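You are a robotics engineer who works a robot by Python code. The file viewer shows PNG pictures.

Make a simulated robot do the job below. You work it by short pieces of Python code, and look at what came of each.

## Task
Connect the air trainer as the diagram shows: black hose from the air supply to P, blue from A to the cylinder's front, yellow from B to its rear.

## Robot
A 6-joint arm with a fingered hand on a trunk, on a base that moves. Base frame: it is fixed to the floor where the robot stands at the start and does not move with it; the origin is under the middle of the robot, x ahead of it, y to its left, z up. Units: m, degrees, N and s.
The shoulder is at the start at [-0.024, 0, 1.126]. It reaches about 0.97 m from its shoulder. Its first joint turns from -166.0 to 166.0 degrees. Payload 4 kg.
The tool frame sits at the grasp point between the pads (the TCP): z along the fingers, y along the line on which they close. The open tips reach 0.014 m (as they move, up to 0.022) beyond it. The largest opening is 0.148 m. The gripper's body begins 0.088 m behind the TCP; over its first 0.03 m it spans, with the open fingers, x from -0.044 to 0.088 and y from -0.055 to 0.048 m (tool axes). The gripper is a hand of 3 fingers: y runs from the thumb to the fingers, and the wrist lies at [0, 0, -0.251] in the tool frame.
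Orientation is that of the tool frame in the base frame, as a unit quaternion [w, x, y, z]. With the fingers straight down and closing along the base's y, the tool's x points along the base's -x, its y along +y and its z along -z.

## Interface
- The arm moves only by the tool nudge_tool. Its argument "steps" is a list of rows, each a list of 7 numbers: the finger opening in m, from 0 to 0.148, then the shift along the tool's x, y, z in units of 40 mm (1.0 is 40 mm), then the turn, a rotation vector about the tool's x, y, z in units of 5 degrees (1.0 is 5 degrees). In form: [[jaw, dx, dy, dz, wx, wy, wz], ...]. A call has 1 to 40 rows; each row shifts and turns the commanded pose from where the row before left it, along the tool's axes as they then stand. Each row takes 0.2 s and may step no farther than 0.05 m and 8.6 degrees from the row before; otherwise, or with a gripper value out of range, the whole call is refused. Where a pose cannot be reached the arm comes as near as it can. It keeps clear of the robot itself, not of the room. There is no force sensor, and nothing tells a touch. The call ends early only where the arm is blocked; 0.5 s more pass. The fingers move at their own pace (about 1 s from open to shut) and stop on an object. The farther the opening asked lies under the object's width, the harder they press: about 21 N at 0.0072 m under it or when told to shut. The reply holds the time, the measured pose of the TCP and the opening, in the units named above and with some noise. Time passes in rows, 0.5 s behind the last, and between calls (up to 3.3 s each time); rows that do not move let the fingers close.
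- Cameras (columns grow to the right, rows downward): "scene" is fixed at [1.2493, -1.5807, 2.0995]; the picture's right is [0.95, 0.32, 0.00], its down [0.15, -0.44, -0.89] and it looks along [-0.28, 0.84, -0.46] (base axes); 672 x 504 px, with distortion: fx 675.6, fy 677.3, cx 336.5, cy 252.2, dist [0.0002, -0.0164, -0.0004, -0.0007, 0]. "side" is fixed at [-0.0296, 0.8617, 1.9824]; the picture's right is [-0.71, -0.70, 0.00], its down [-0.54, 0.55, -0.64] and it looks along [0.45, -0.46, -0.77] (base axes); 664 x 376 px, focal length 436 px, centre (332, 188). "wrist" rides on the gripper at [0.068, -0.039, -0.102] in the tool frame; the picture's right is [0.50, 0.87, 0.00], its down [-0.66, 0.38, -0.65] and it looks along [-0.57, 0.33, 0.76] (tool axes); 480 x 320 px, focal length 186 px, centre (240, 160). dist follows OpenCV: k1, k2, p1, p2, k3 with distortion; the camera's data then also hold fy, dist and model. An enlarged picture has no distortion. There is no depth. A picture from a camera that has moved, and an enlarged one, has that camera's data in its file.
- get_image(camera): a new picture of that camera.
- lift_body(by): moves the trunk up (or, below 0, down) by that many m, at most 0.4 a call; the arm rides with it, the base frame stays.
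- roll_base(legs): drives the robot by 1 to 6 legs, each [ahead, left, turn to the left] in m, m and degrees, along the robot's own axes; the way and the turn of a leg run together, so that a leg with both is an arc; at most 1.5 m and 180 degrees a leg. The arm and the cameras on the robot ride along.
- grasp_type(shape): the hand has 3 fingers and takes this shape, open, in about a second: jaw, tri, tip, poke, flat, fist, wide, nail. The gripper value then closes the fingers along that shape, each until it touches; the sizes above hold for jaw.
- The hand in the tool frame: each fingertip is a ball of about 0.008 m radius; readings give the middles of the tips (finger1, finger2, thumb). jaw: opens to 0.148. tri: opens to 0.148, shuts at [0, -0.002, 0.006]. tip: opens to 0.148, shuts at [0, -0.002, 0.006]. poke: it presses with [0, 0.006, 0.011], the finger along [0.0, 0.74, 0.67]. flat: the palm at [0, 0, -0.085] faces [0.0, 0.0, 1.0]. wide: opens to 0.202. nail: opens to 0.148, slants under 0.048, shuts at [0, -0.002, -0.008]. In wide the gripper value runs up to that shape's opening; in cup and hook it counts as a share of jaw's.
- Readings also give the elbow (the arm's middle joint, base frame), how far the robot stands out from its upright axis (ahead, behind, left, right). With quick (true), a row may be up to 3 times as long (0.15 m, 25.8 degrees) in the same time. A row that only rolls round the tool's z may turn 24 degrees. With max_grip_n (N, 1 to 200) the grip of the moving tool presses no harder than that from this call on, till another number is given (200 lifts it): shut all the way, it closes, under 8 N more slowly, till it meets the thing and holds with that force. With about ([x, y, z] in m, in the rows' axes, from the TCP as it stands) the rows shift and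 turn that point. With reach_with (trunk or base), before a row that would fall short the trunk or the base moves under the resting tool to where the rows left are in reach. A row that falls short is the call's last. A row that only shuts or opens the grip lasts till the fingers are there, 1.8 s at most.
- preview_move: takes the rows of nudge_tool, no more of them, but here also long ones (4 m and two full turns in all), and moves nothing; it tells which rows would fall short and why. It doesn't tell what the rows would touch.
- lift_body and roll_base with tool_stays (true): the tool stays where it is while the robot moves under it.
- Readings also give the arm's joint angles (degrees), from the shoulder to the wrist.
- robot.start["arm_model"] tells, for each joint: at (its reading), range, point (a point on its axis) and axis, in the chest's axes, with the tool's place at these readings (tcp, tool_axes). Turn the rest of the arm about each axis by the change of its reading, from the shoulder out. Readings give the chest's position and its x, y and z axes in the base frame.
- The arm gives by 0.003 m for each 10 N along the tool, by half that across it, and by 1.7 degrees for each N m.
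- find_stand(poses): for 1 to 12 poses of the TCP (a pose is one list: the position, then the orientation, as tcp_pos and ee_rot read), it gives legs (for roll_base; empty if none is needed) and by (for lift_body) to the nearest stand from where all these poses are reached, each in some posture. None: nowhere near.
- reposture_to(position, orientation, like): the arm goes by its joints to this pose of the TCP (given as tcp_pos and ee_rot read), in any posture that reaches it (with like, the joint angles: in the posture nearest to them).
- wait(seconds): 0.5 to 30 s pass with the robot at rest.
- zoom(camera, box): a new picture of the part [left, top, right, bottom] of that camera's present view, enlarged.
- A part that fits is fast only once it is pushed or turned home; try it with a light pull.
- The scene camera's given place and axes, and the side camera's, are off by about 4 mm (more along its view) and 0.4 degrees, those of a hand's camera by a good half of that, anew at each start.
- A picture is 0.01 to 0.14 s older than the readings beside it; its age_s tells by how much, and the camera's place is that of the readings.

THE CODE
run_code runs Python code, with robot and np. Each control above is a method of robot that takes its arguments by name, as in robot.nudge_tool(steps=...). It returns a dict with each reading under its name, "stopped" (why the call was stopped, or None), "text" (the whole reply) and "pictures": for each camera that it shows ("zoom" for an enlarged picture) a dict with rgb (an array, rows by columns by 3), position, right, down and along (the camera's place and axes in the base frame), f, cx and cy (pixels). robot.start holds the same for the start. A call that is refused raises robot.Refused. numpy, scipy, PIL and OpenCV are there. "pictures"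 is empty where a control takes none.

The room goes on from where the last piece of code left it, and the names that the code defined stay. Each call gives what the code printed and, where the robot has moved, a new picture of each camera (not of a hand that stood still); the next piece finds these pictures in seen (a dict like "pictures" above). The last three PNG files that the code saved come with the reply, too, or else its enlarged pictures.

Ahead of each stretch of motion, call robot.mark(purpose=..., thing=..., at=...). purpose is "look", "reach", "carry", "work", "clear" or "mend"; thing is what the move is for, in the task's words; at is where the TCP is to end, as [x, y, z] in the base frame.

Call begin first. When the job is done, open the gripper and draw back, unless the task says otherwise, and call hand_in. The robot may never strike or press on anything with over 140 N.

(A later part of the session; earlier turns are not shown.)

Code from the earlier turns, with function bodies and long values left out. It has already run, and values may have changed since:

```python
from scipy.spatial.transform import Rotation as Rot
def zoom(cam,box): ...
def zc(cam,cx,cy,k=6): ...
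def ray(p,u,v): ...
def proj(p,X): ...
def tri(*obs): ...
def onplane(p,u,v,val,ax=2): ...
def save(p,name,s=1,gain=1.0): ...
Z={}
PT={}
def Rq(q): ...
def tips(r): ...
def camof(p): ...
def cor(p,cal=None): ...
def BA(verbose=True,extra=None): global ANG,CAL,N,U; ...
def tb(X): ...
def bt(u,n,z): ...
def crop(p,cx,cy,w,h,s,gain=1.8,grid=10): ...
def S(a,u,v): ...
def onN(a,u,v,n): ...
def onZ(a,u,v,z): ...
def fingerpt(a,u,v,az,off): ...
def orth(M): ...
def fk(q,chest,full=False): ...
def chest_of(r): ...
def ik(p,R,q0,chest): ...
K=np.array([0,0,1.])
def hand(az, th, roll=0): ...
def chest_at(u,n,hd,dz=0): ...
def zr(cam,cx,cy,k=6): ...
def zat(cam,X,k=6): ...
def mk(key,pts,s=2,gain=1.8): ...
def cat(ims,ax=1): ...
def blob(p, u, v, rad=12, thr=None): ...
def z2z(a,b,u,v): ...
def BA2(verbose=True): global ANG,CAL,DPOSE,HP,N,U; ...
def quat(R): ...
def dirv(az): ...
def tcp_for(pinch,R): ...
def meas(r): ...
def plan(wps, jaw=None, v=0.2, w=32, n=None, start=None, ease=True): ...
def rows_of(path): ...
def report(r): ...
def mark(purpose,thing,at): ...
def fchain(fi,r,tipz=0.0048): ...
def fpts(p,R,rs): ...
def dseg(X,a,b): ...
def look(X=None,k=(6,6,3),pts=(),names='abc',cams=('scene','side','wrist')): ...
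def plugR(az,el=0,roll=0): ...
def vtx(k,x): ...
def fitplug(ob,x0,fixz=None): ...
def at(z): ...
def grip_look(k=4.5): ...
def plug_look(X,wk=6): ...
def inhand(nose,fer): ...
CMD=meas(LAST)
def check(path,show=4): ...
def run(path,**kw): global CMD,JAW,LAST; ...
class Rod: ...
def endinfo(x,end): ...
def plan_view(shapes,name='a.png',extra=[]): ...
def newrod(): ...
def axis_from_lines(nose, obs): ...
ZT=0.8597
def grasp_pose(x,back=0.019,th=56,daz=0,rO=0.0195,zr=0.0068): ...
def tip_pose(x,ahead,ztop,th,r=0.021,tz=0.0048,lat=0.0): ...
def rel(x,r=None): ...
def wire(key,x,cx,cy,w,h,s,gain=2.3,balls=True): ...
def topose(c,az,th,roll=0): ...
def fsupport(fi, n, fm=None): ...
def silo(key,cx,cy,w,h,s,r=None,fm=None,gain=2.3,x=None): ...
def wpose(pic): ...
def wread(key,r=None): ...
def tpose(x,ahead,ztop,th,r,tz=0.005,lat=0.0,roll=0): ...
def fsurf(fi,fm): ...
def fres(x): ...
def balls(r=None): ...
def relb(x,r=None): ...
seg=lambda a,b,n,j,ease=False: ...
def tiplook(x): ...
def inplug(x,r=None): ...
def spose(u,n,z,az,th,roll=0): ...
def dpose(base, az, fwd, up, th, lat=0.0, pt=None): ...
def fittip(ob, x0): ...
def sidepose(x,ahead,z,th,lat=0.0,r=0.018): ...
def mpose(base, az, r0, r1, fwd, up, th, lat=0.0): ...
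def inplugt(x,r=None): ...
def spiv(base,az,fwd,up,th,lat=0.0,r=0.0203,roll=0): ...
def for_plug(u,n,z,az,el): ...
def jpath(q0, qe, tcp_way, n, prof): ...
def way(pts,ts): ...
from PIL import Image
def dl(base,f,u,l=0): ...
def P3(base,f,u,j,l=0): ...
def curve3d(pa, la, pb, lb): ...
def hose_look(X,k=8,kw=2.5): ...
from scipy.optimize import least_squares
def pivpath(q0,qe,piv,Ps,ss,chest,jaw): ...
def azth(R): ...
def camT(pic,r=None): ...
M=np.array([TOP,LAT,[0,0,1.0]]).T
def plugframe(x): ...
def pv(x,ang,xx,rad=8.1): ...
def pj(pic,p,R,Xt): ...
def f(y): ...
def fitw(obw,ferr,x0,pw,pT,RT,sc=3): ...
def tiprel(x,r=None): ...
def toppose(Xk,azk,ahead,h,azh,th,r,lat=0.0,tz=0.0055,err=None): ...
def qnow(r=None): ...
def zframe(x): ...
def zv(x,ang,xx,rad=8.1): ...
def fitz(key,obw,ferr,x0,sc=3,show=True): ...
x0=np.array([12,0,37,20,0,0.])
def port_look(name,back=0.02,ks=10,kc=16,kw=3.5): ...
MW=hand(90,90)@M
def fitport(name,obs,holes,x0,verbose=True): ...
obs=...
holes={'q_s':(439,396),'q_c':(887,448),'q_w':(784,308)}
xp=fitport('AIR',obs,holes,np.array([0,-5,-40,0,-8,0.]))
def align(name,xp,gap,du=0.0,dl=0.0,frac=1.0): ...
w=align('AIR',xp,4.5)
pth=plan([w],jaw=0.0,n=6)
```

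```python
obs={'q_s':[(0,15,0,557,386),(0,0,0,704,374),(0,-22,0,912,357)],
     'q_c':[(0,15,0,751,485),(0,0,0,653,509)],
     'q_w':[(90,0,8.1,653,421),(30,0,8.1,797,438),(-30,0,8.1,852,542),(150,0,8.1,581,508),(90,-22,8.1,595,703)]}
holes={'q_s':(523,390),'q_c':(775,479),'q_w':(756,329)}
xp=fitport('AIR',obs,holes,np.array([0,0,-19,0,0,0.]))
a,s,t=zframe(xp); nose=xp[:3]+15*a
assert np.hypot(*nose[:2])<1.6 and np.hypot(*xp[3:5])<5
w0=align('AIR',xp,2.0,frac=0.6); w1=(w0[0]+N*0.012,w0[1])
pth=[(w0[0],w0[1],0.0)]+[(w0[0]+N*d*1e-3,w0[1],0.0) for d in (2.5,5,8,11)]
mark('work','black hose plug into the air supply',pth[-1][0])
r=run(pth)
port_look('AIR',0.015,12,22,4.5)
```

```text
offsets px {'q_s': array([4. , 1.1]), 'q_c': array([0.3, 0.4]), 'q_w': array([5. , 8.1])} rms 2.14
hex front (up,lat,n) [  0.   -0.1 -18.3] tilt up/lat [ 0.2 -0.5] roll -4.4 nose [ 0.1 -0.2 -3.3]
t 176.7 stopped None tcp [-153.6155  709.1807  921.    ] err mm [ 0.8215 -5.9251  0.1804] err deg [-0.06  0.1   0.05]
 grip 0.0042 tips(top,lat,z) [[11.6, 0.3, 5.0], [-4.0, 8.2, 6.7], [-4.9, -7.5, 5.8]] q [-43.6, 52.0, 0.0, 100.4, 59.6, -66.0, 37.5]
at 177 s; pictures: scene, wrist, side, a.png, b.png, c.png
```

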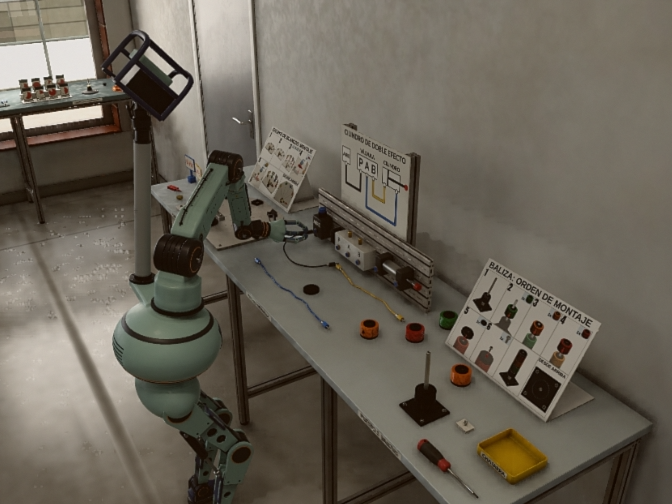

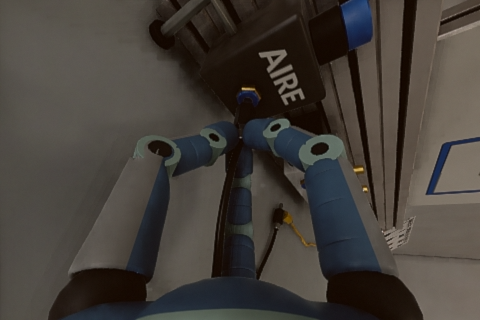

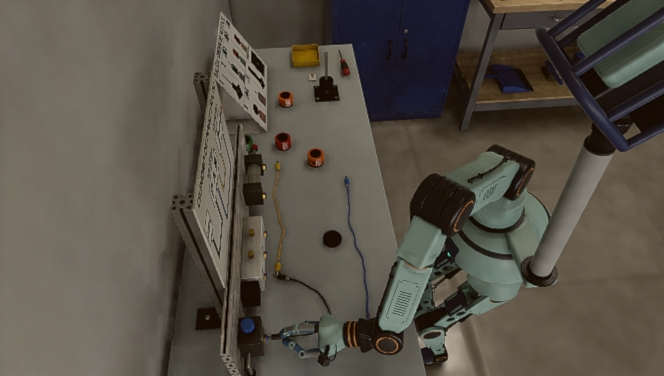

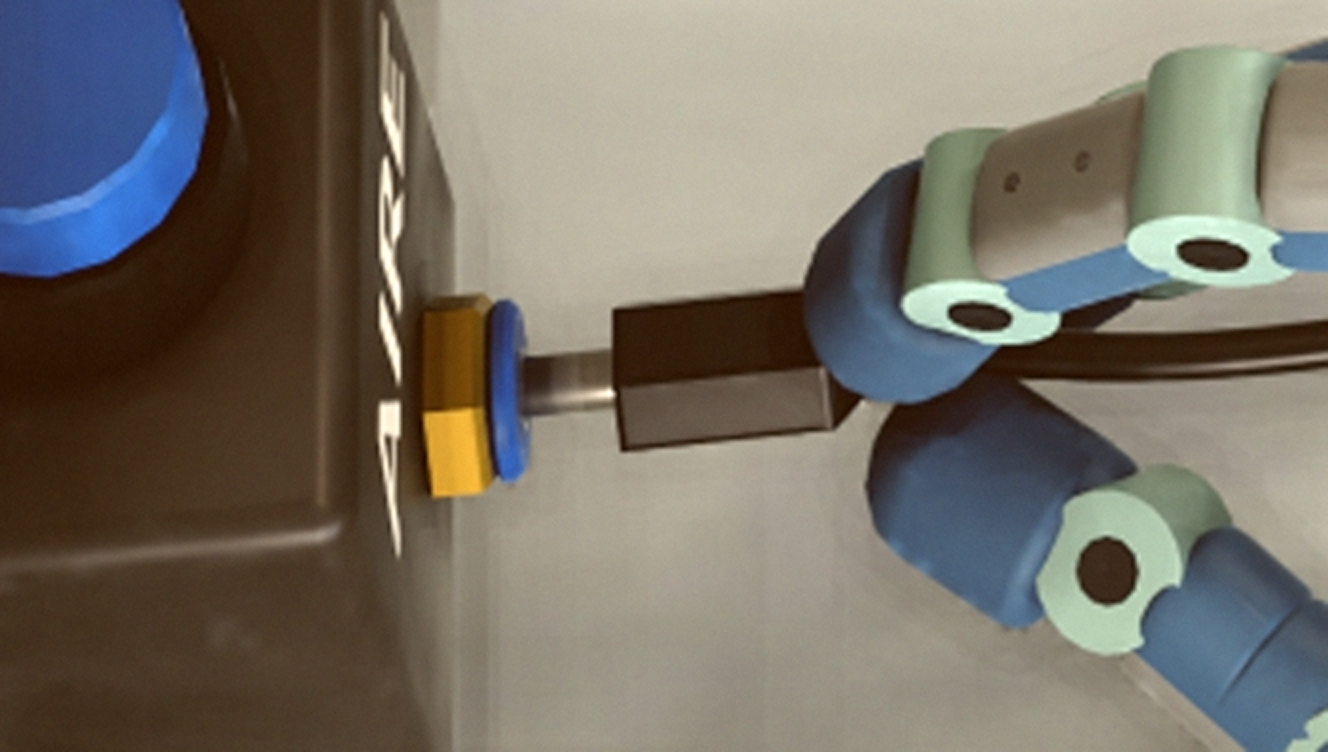

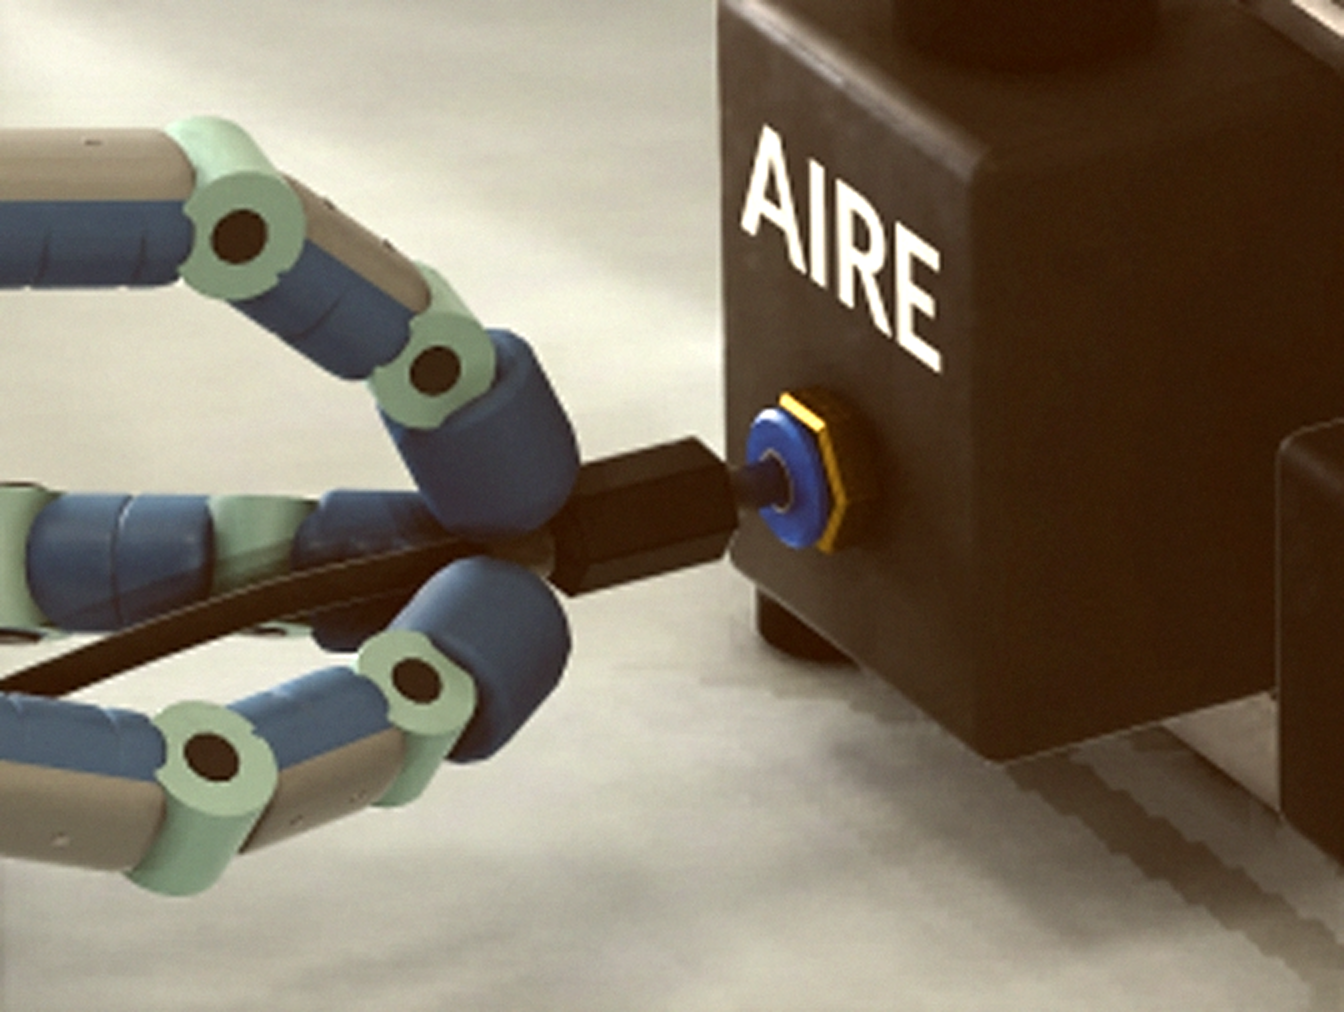

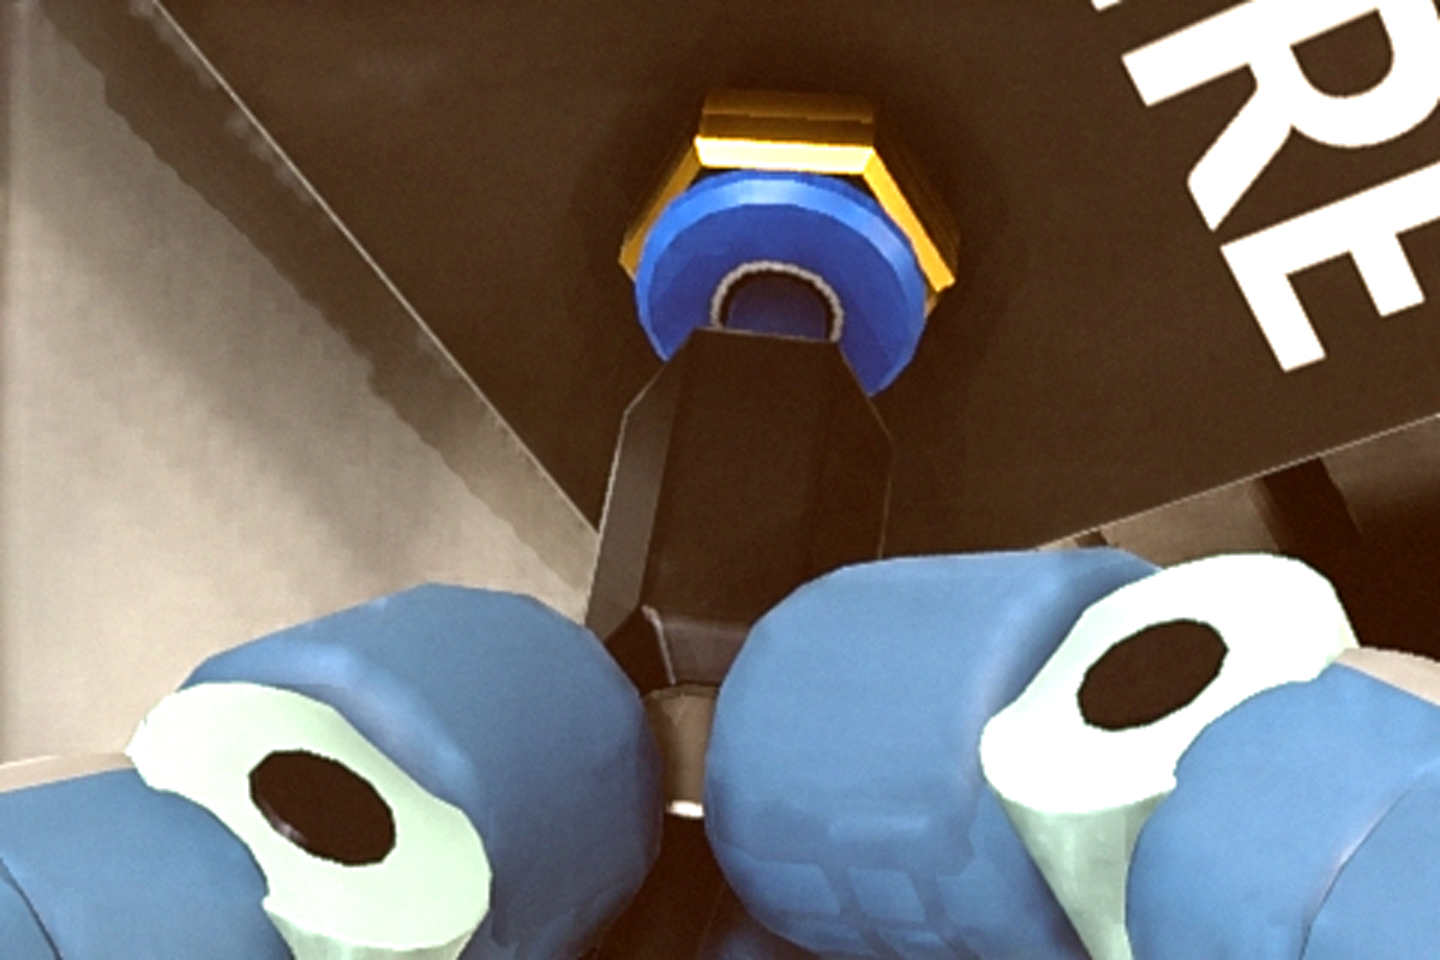

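```python
B2=(CMD[0].copy(),CMD[1].copy())
pth=[(B2[0]+N*d*1e-3-U*0.0003,B2[1],0.0) for d in (0.5,2.5,5,7.5,10)]
mark('work','black hose plug into the air supply',pth[-1][0])
r=run(pth,max_grip_n=14)
port_look('AIR',0.015,12,22,4.5)
```

```text
t 177.9 stopped None tcp [-155.8166  716.9785  921.2   ] err mm [-1.0796 -8.1273  0.3804] err deg [0.02 0.07 0.05]
 grip 0.0042 tips(top,lat,z) [[11.2, 0.6, 5.0], [-4.0, 7.1, 6.0], [-4.0, -7.1, 4.9]] q [-43.1, 52.4, 0.0, 99.0, 59.5, -65.3, 36.7]
at 178 s; pictures: scene, wrist, side, a.png, b.png, c.png
```

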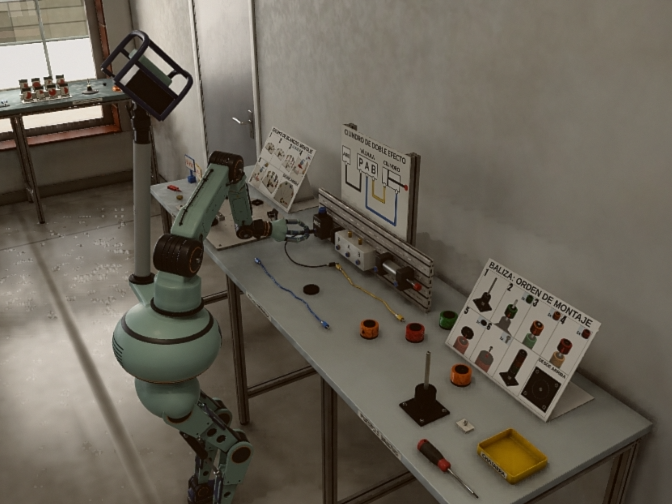

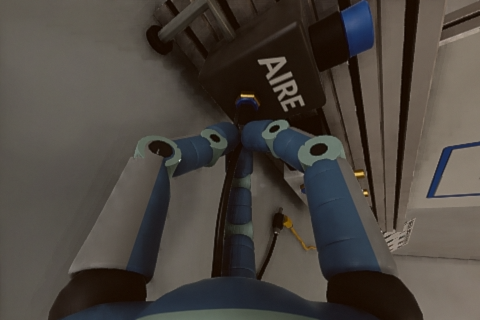

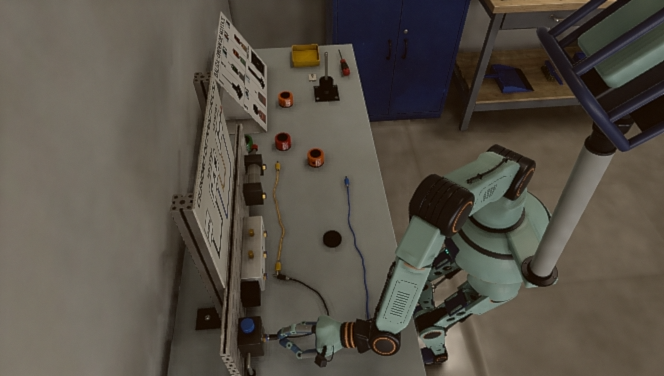

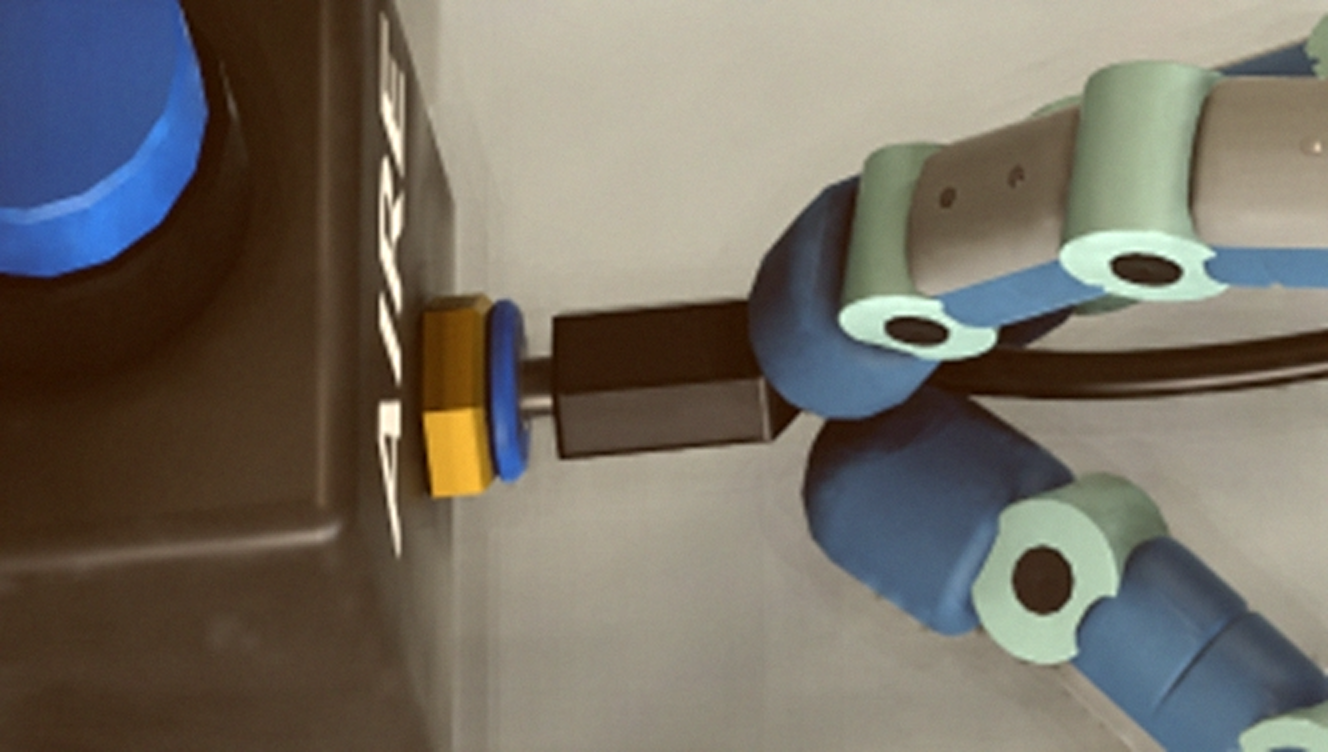

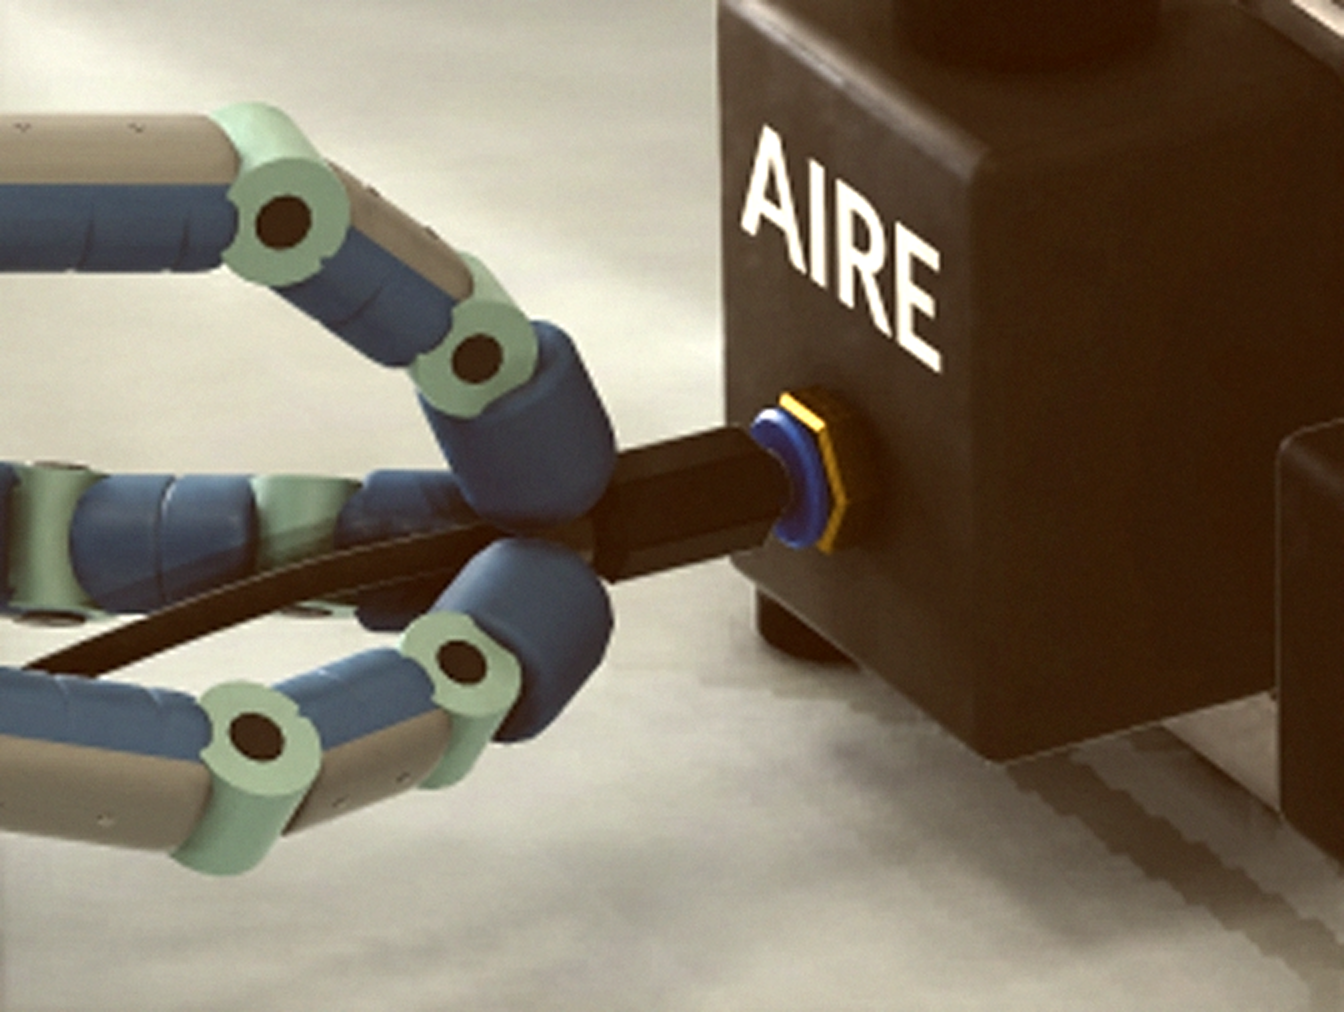

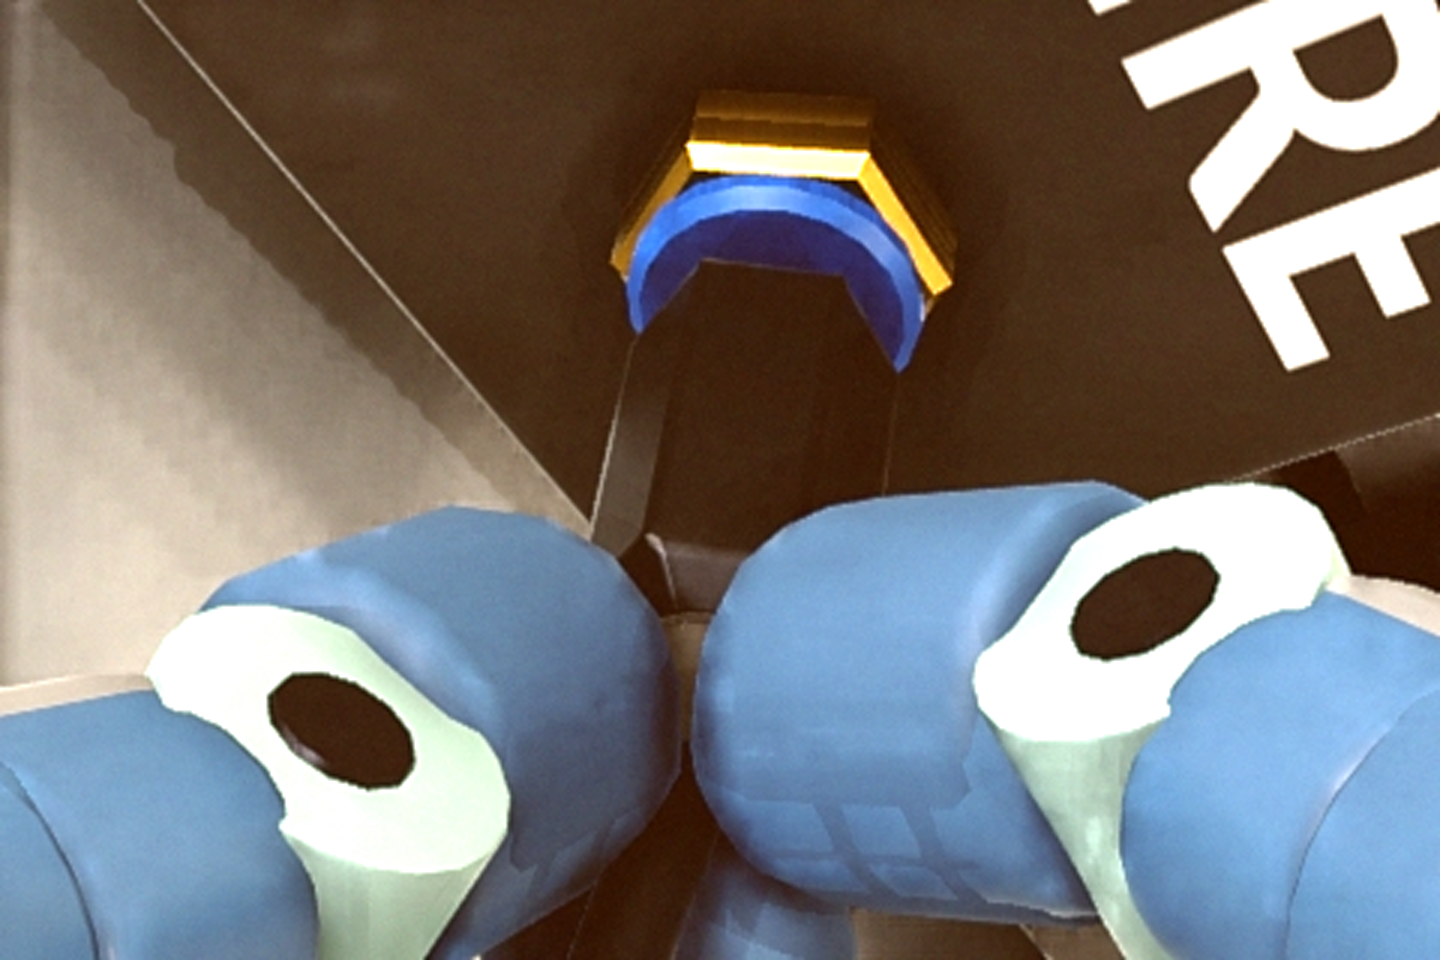

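```python
pth=[(B2[0]+N*d*1e-3+U*0.0002,B2[1],0.0) for d in (12,14,16)]
mark('work','black hose plug into the air supply',pth[-1][0])
r=run(pth)
port_look('AIR',0.015,12,22,4.5)
```

```text
t 178.7 stopped None tcp [-156.0849  721.0501  921.1   ] err mm [ -1.8479 -10.0557   0.2804] err deg [0.05 0.16 0.12]
 grip 0.0044 tips(top,lat,z) [[11.0, 1.5, 3.7], [-4.9, 7.1, 5.7], [-4.0, -7.1, 4.9]] q [-42.7, 52.7, 0.0, 98.3, 59.3, -64.9, 36.4]
at 179 s; pictures: scene, wrist, side, a.png, b.png, c.png
```

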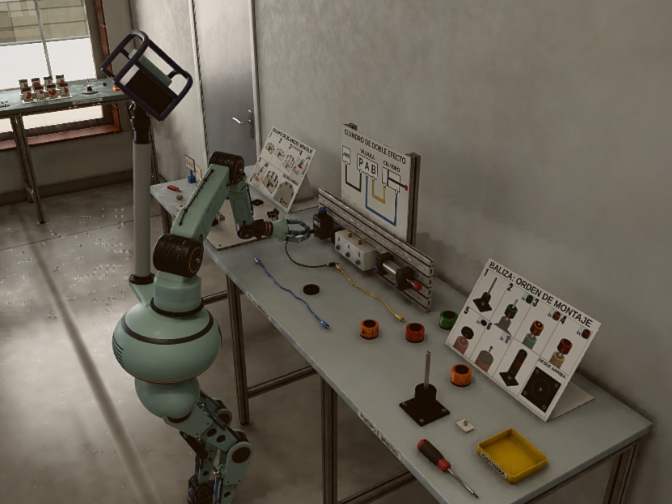

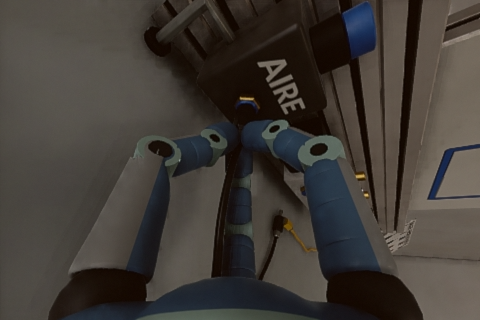

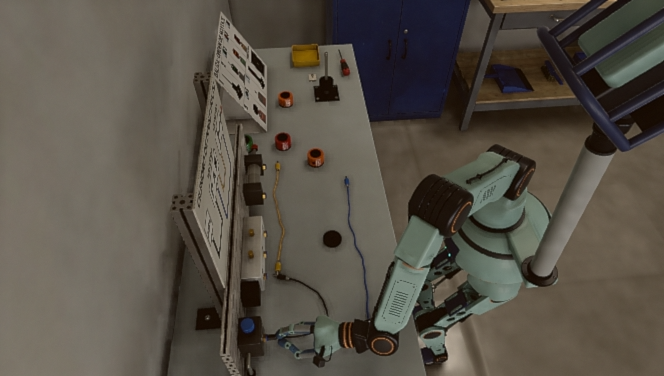

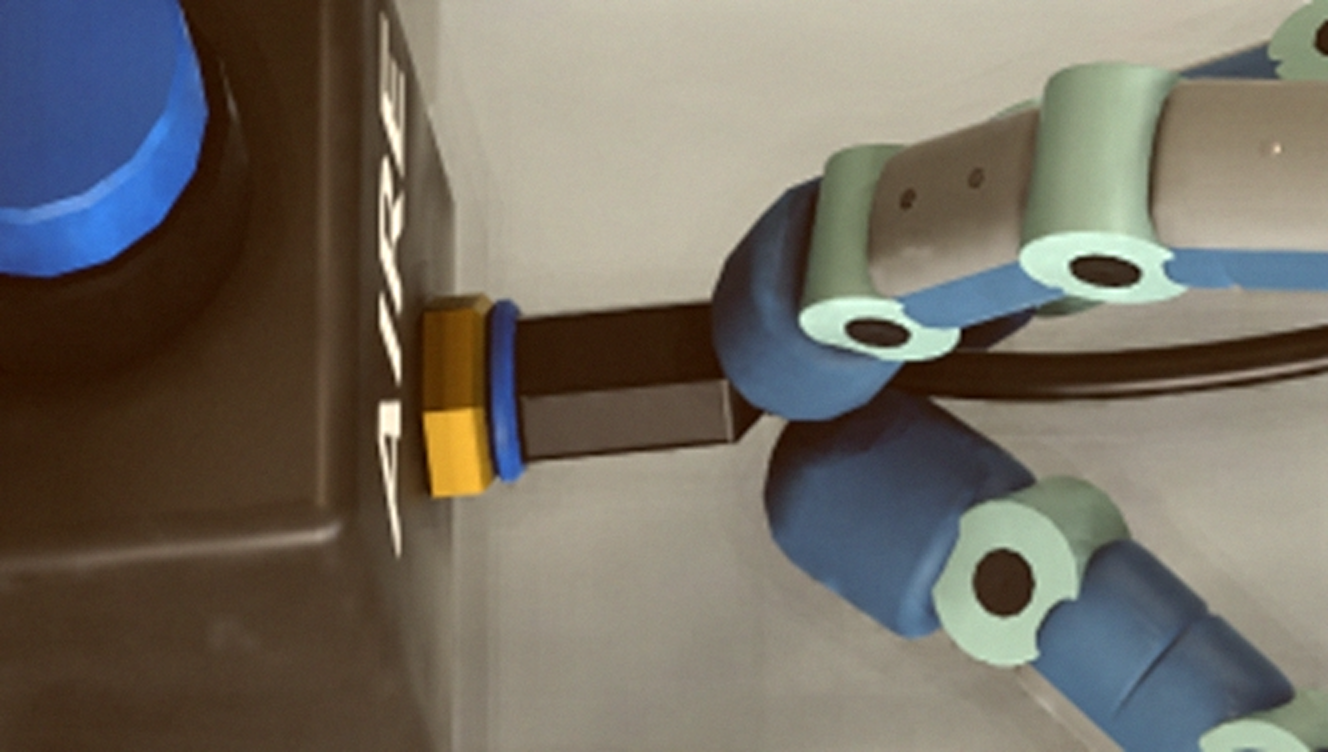

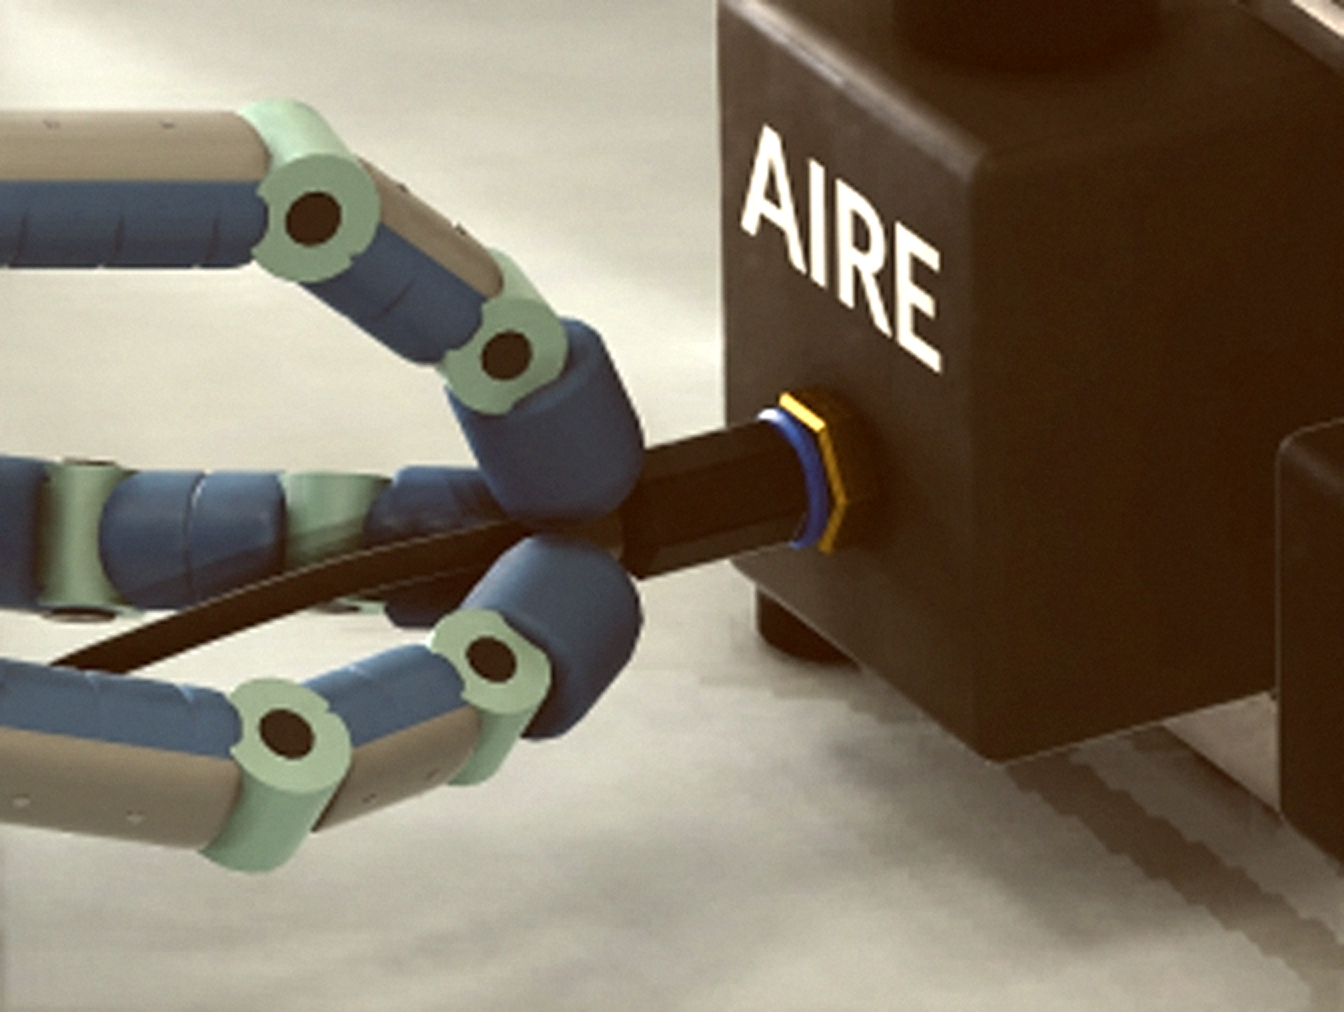

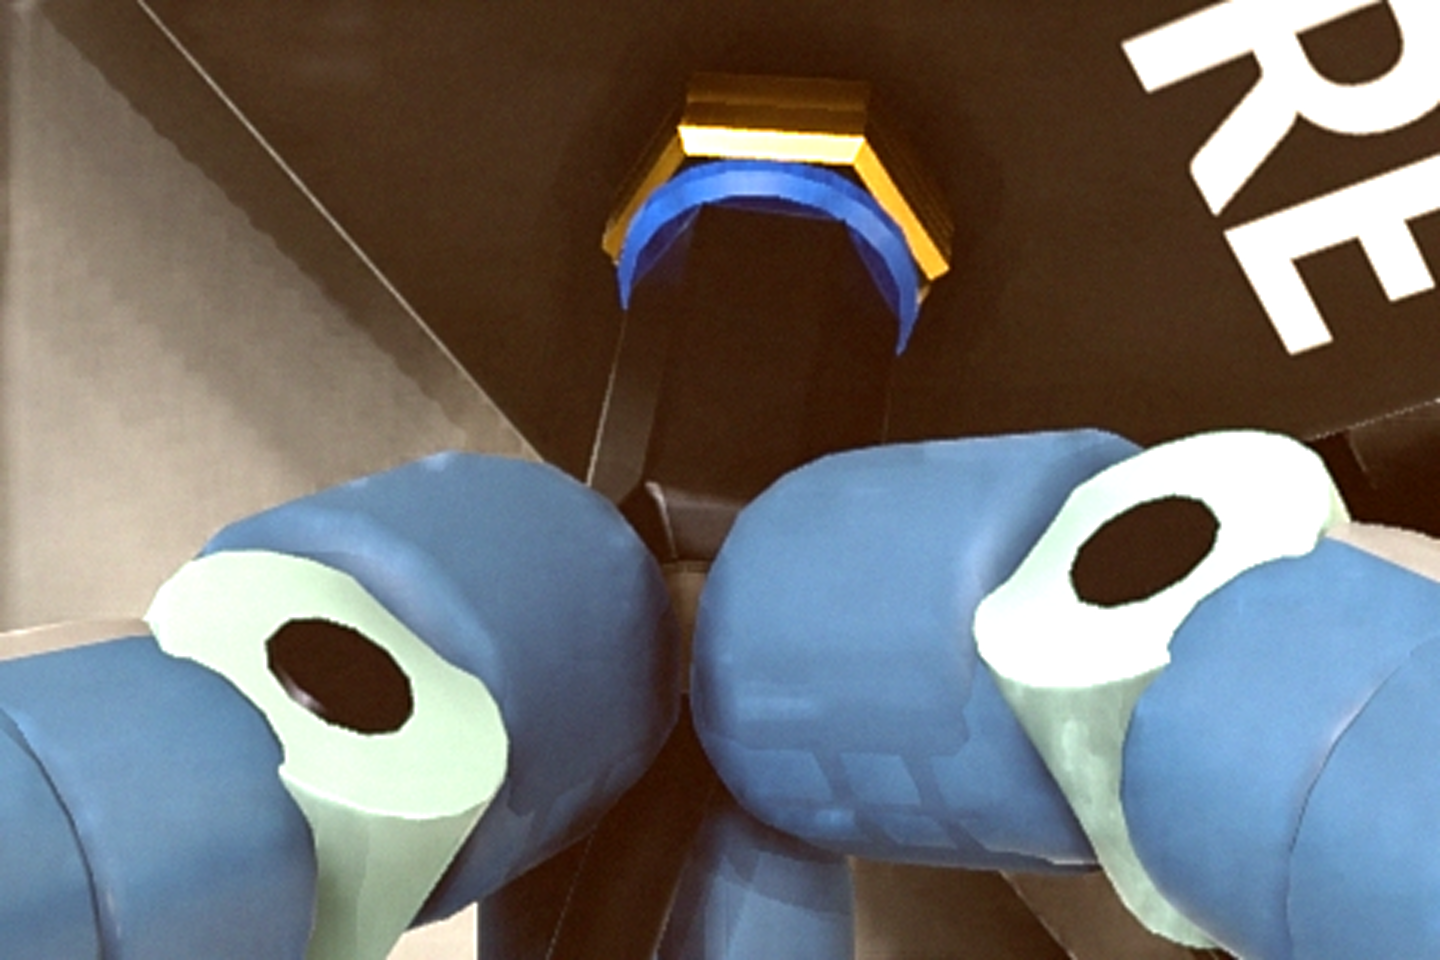

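```python
pth=[(B2[0]+N*d*1e-3-U*0.0003,B2[1],0.0) for d in (12,8.5,6.3)]
mark('work','light pull on the black hose plug',pth[-1][0])
r=run(pth)
port_look('AIR',0.015,12,22,4.5)
```

```text
t 179.8 stopped None tcp [-154.9456  719.5263  921.4   ] err mm [-0.2086 -1.8795  0.5804] err deg [0.02 0.07 0.05]
 grip 0.0035 tips(top,lat,z) [[11.4, 0.2, 5.5], [-4.9, 7.1, 5.7], [-4.4, -8.0, 5.4]] q [-43.0, 52.5, 0.0, 98.9, 59.4, -65.2, 36.7]
at 180 s; pictures: scene, wrist, side, a.png, b.png, c.png
```

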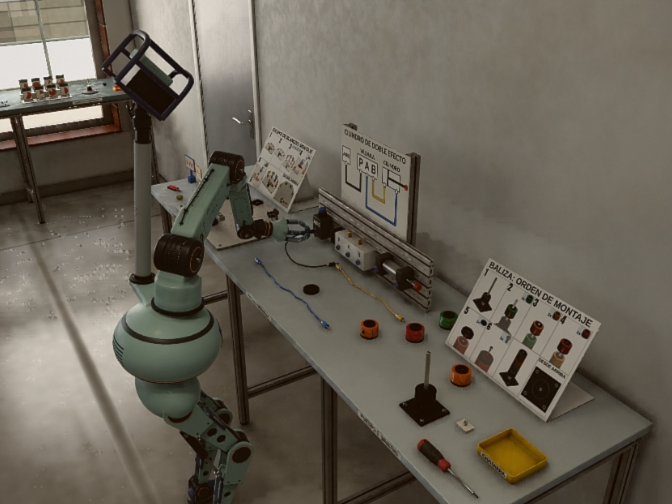

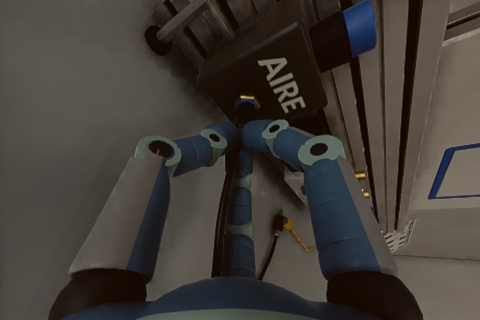

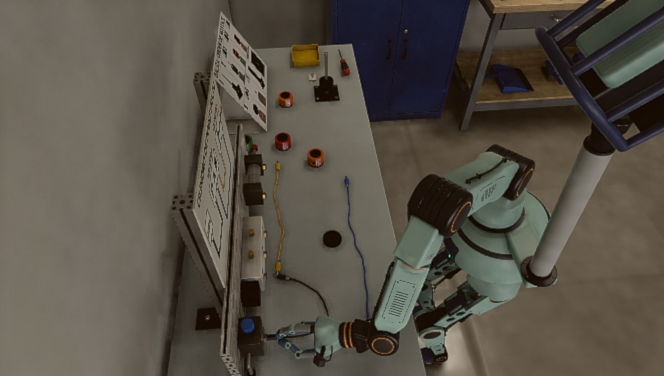

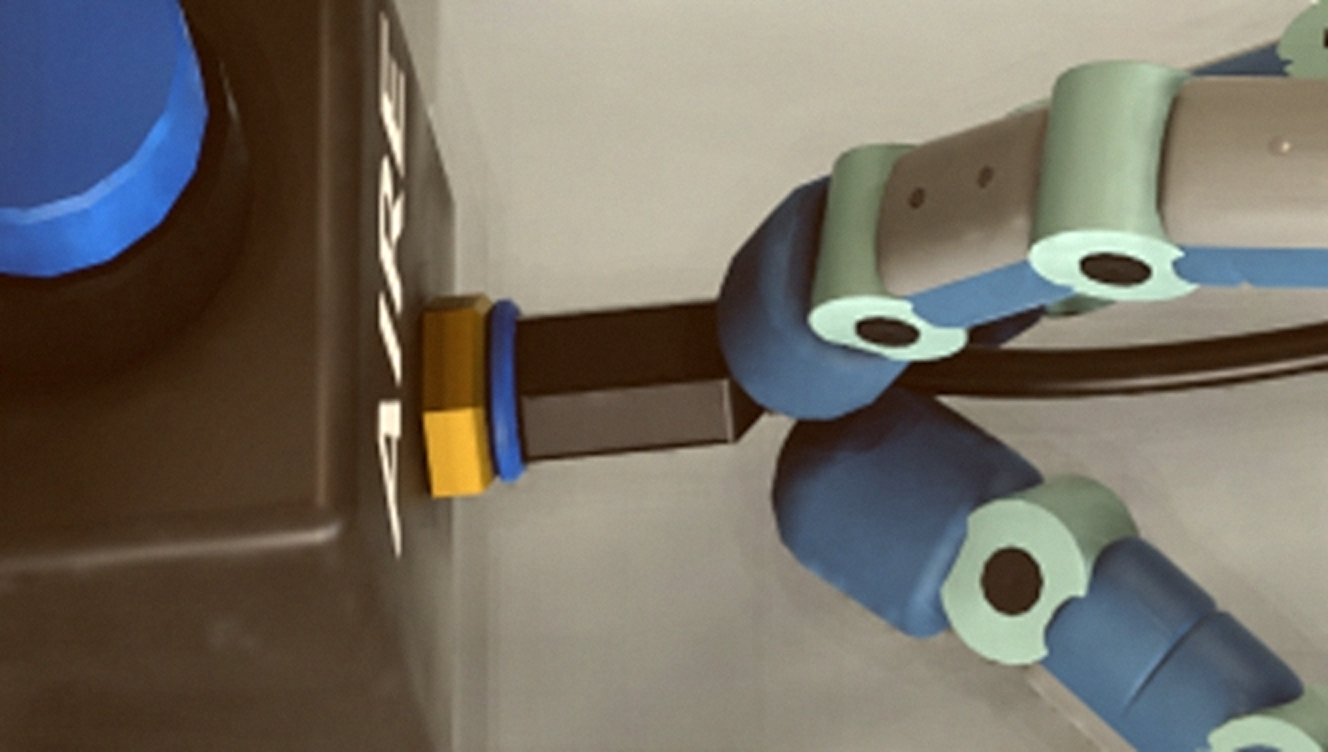

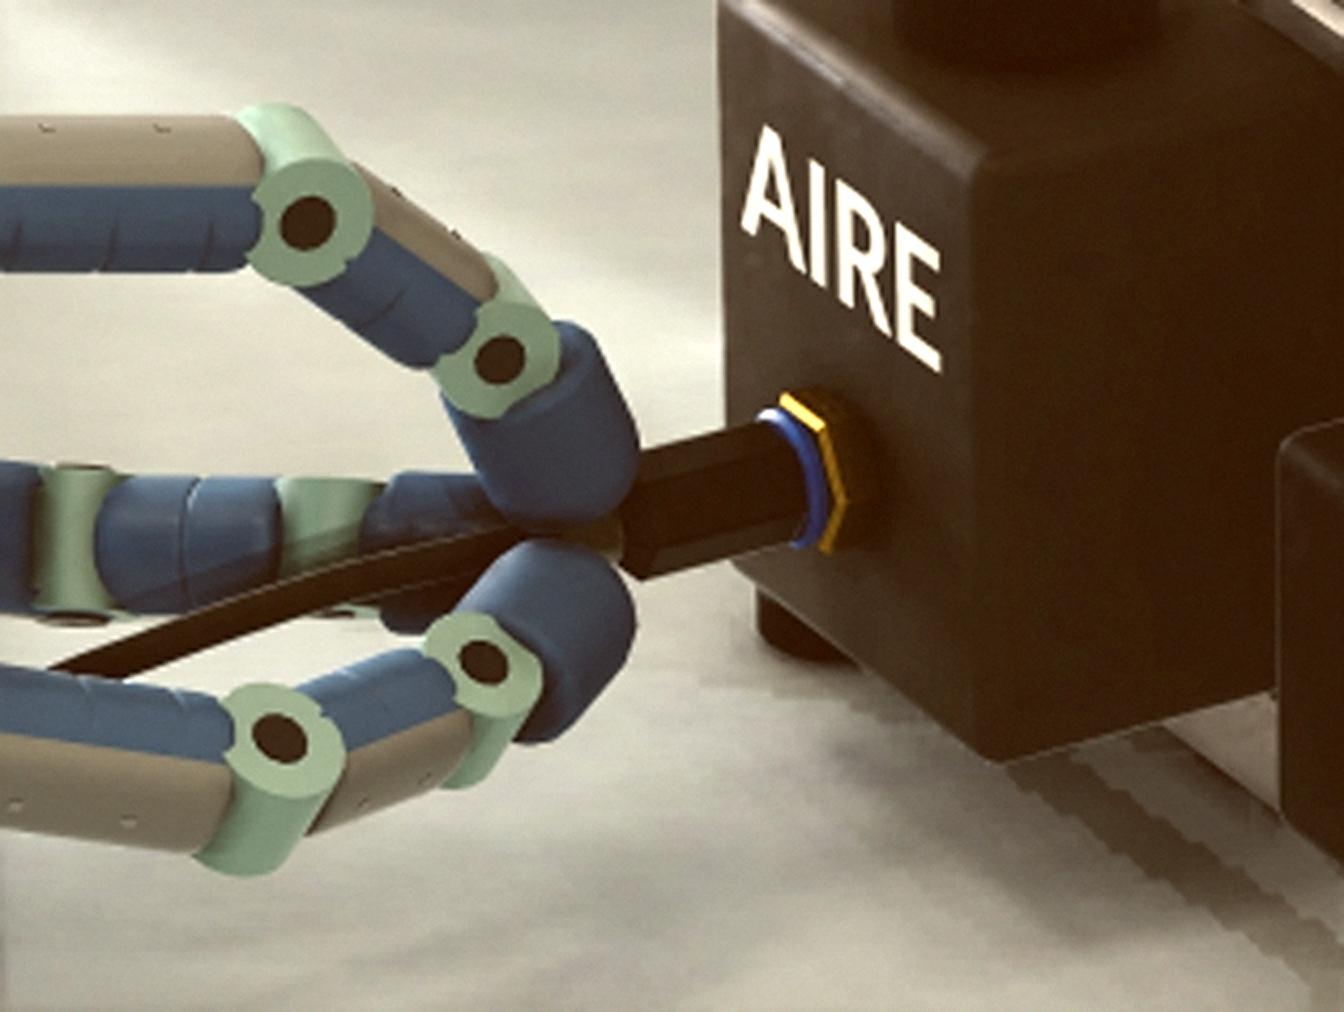

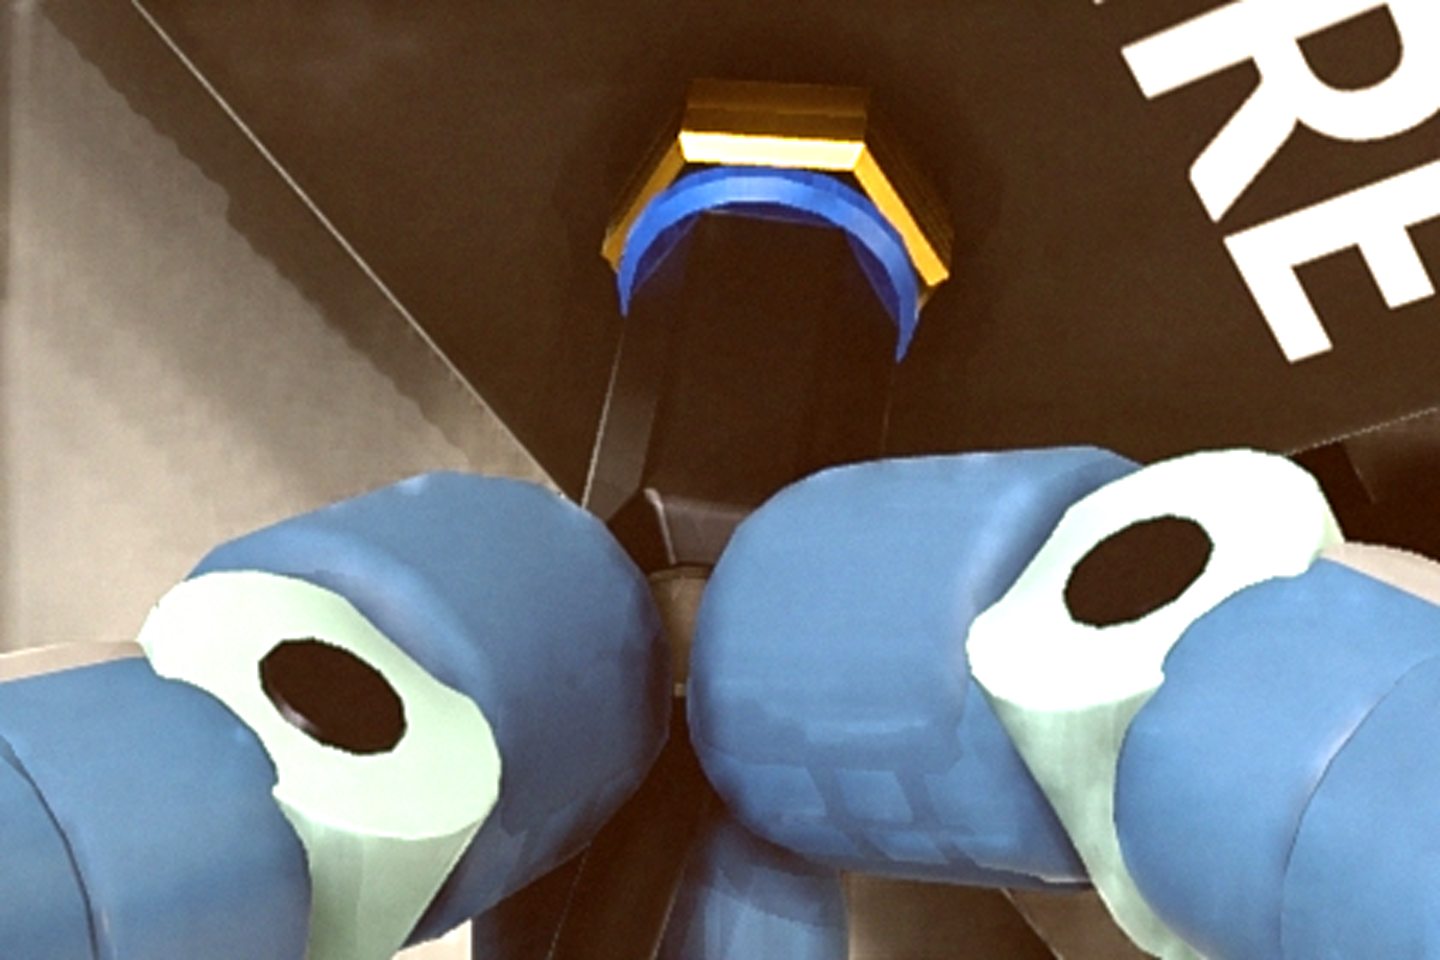

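```python
Xc=bt(-0.03,0.66,ZT)
Z['o_s']=zat('side',Xc,3.2); Z['o_c']=zat('scene',Xc,5)
def gridsave(key,name,s=2,gain=1.8,us=np.arange(-0.3,0.61,0.05),ns=np.arange(0.4,0.81,0.05),z=None):
    import cv2
    p=cor(Z[key]); im=np.clip(cv2.resize(Z[key]['rgb'],None,fx=s,fy=s,interpolation=cv2.INTER_CUBIC).astype(float)*gain,0,255).astype(np.uint8).copy()
    for u in us:
        for n in ns:
            x,y=np.array(proj(p,bt(u,n,ZT if z is None else z)))*s
            if 0<=x<im.shape[1] and 0<=y<im.shape[0]:
                cv2.circle(im,(int(x),int(y)),2,(255,0,0),-1)
                if abs(round(u*10)-u*10)<1e-6 and abs(round(n*10)-n*10)<1e-6: cv2.putText(im,'%.1f,%.1f'%(u,n),(int(x)+3,int(y)-3),cv2.FONT_HERSHEY_SIMPLEX,0.4,(200,0,0),1)
    Image.fromarray(im).save(name)
gridsave('o_s','a.png'); gridsave('o_c','b.png')
```

```text
at 180 s; pictures: a.png, b.png
```

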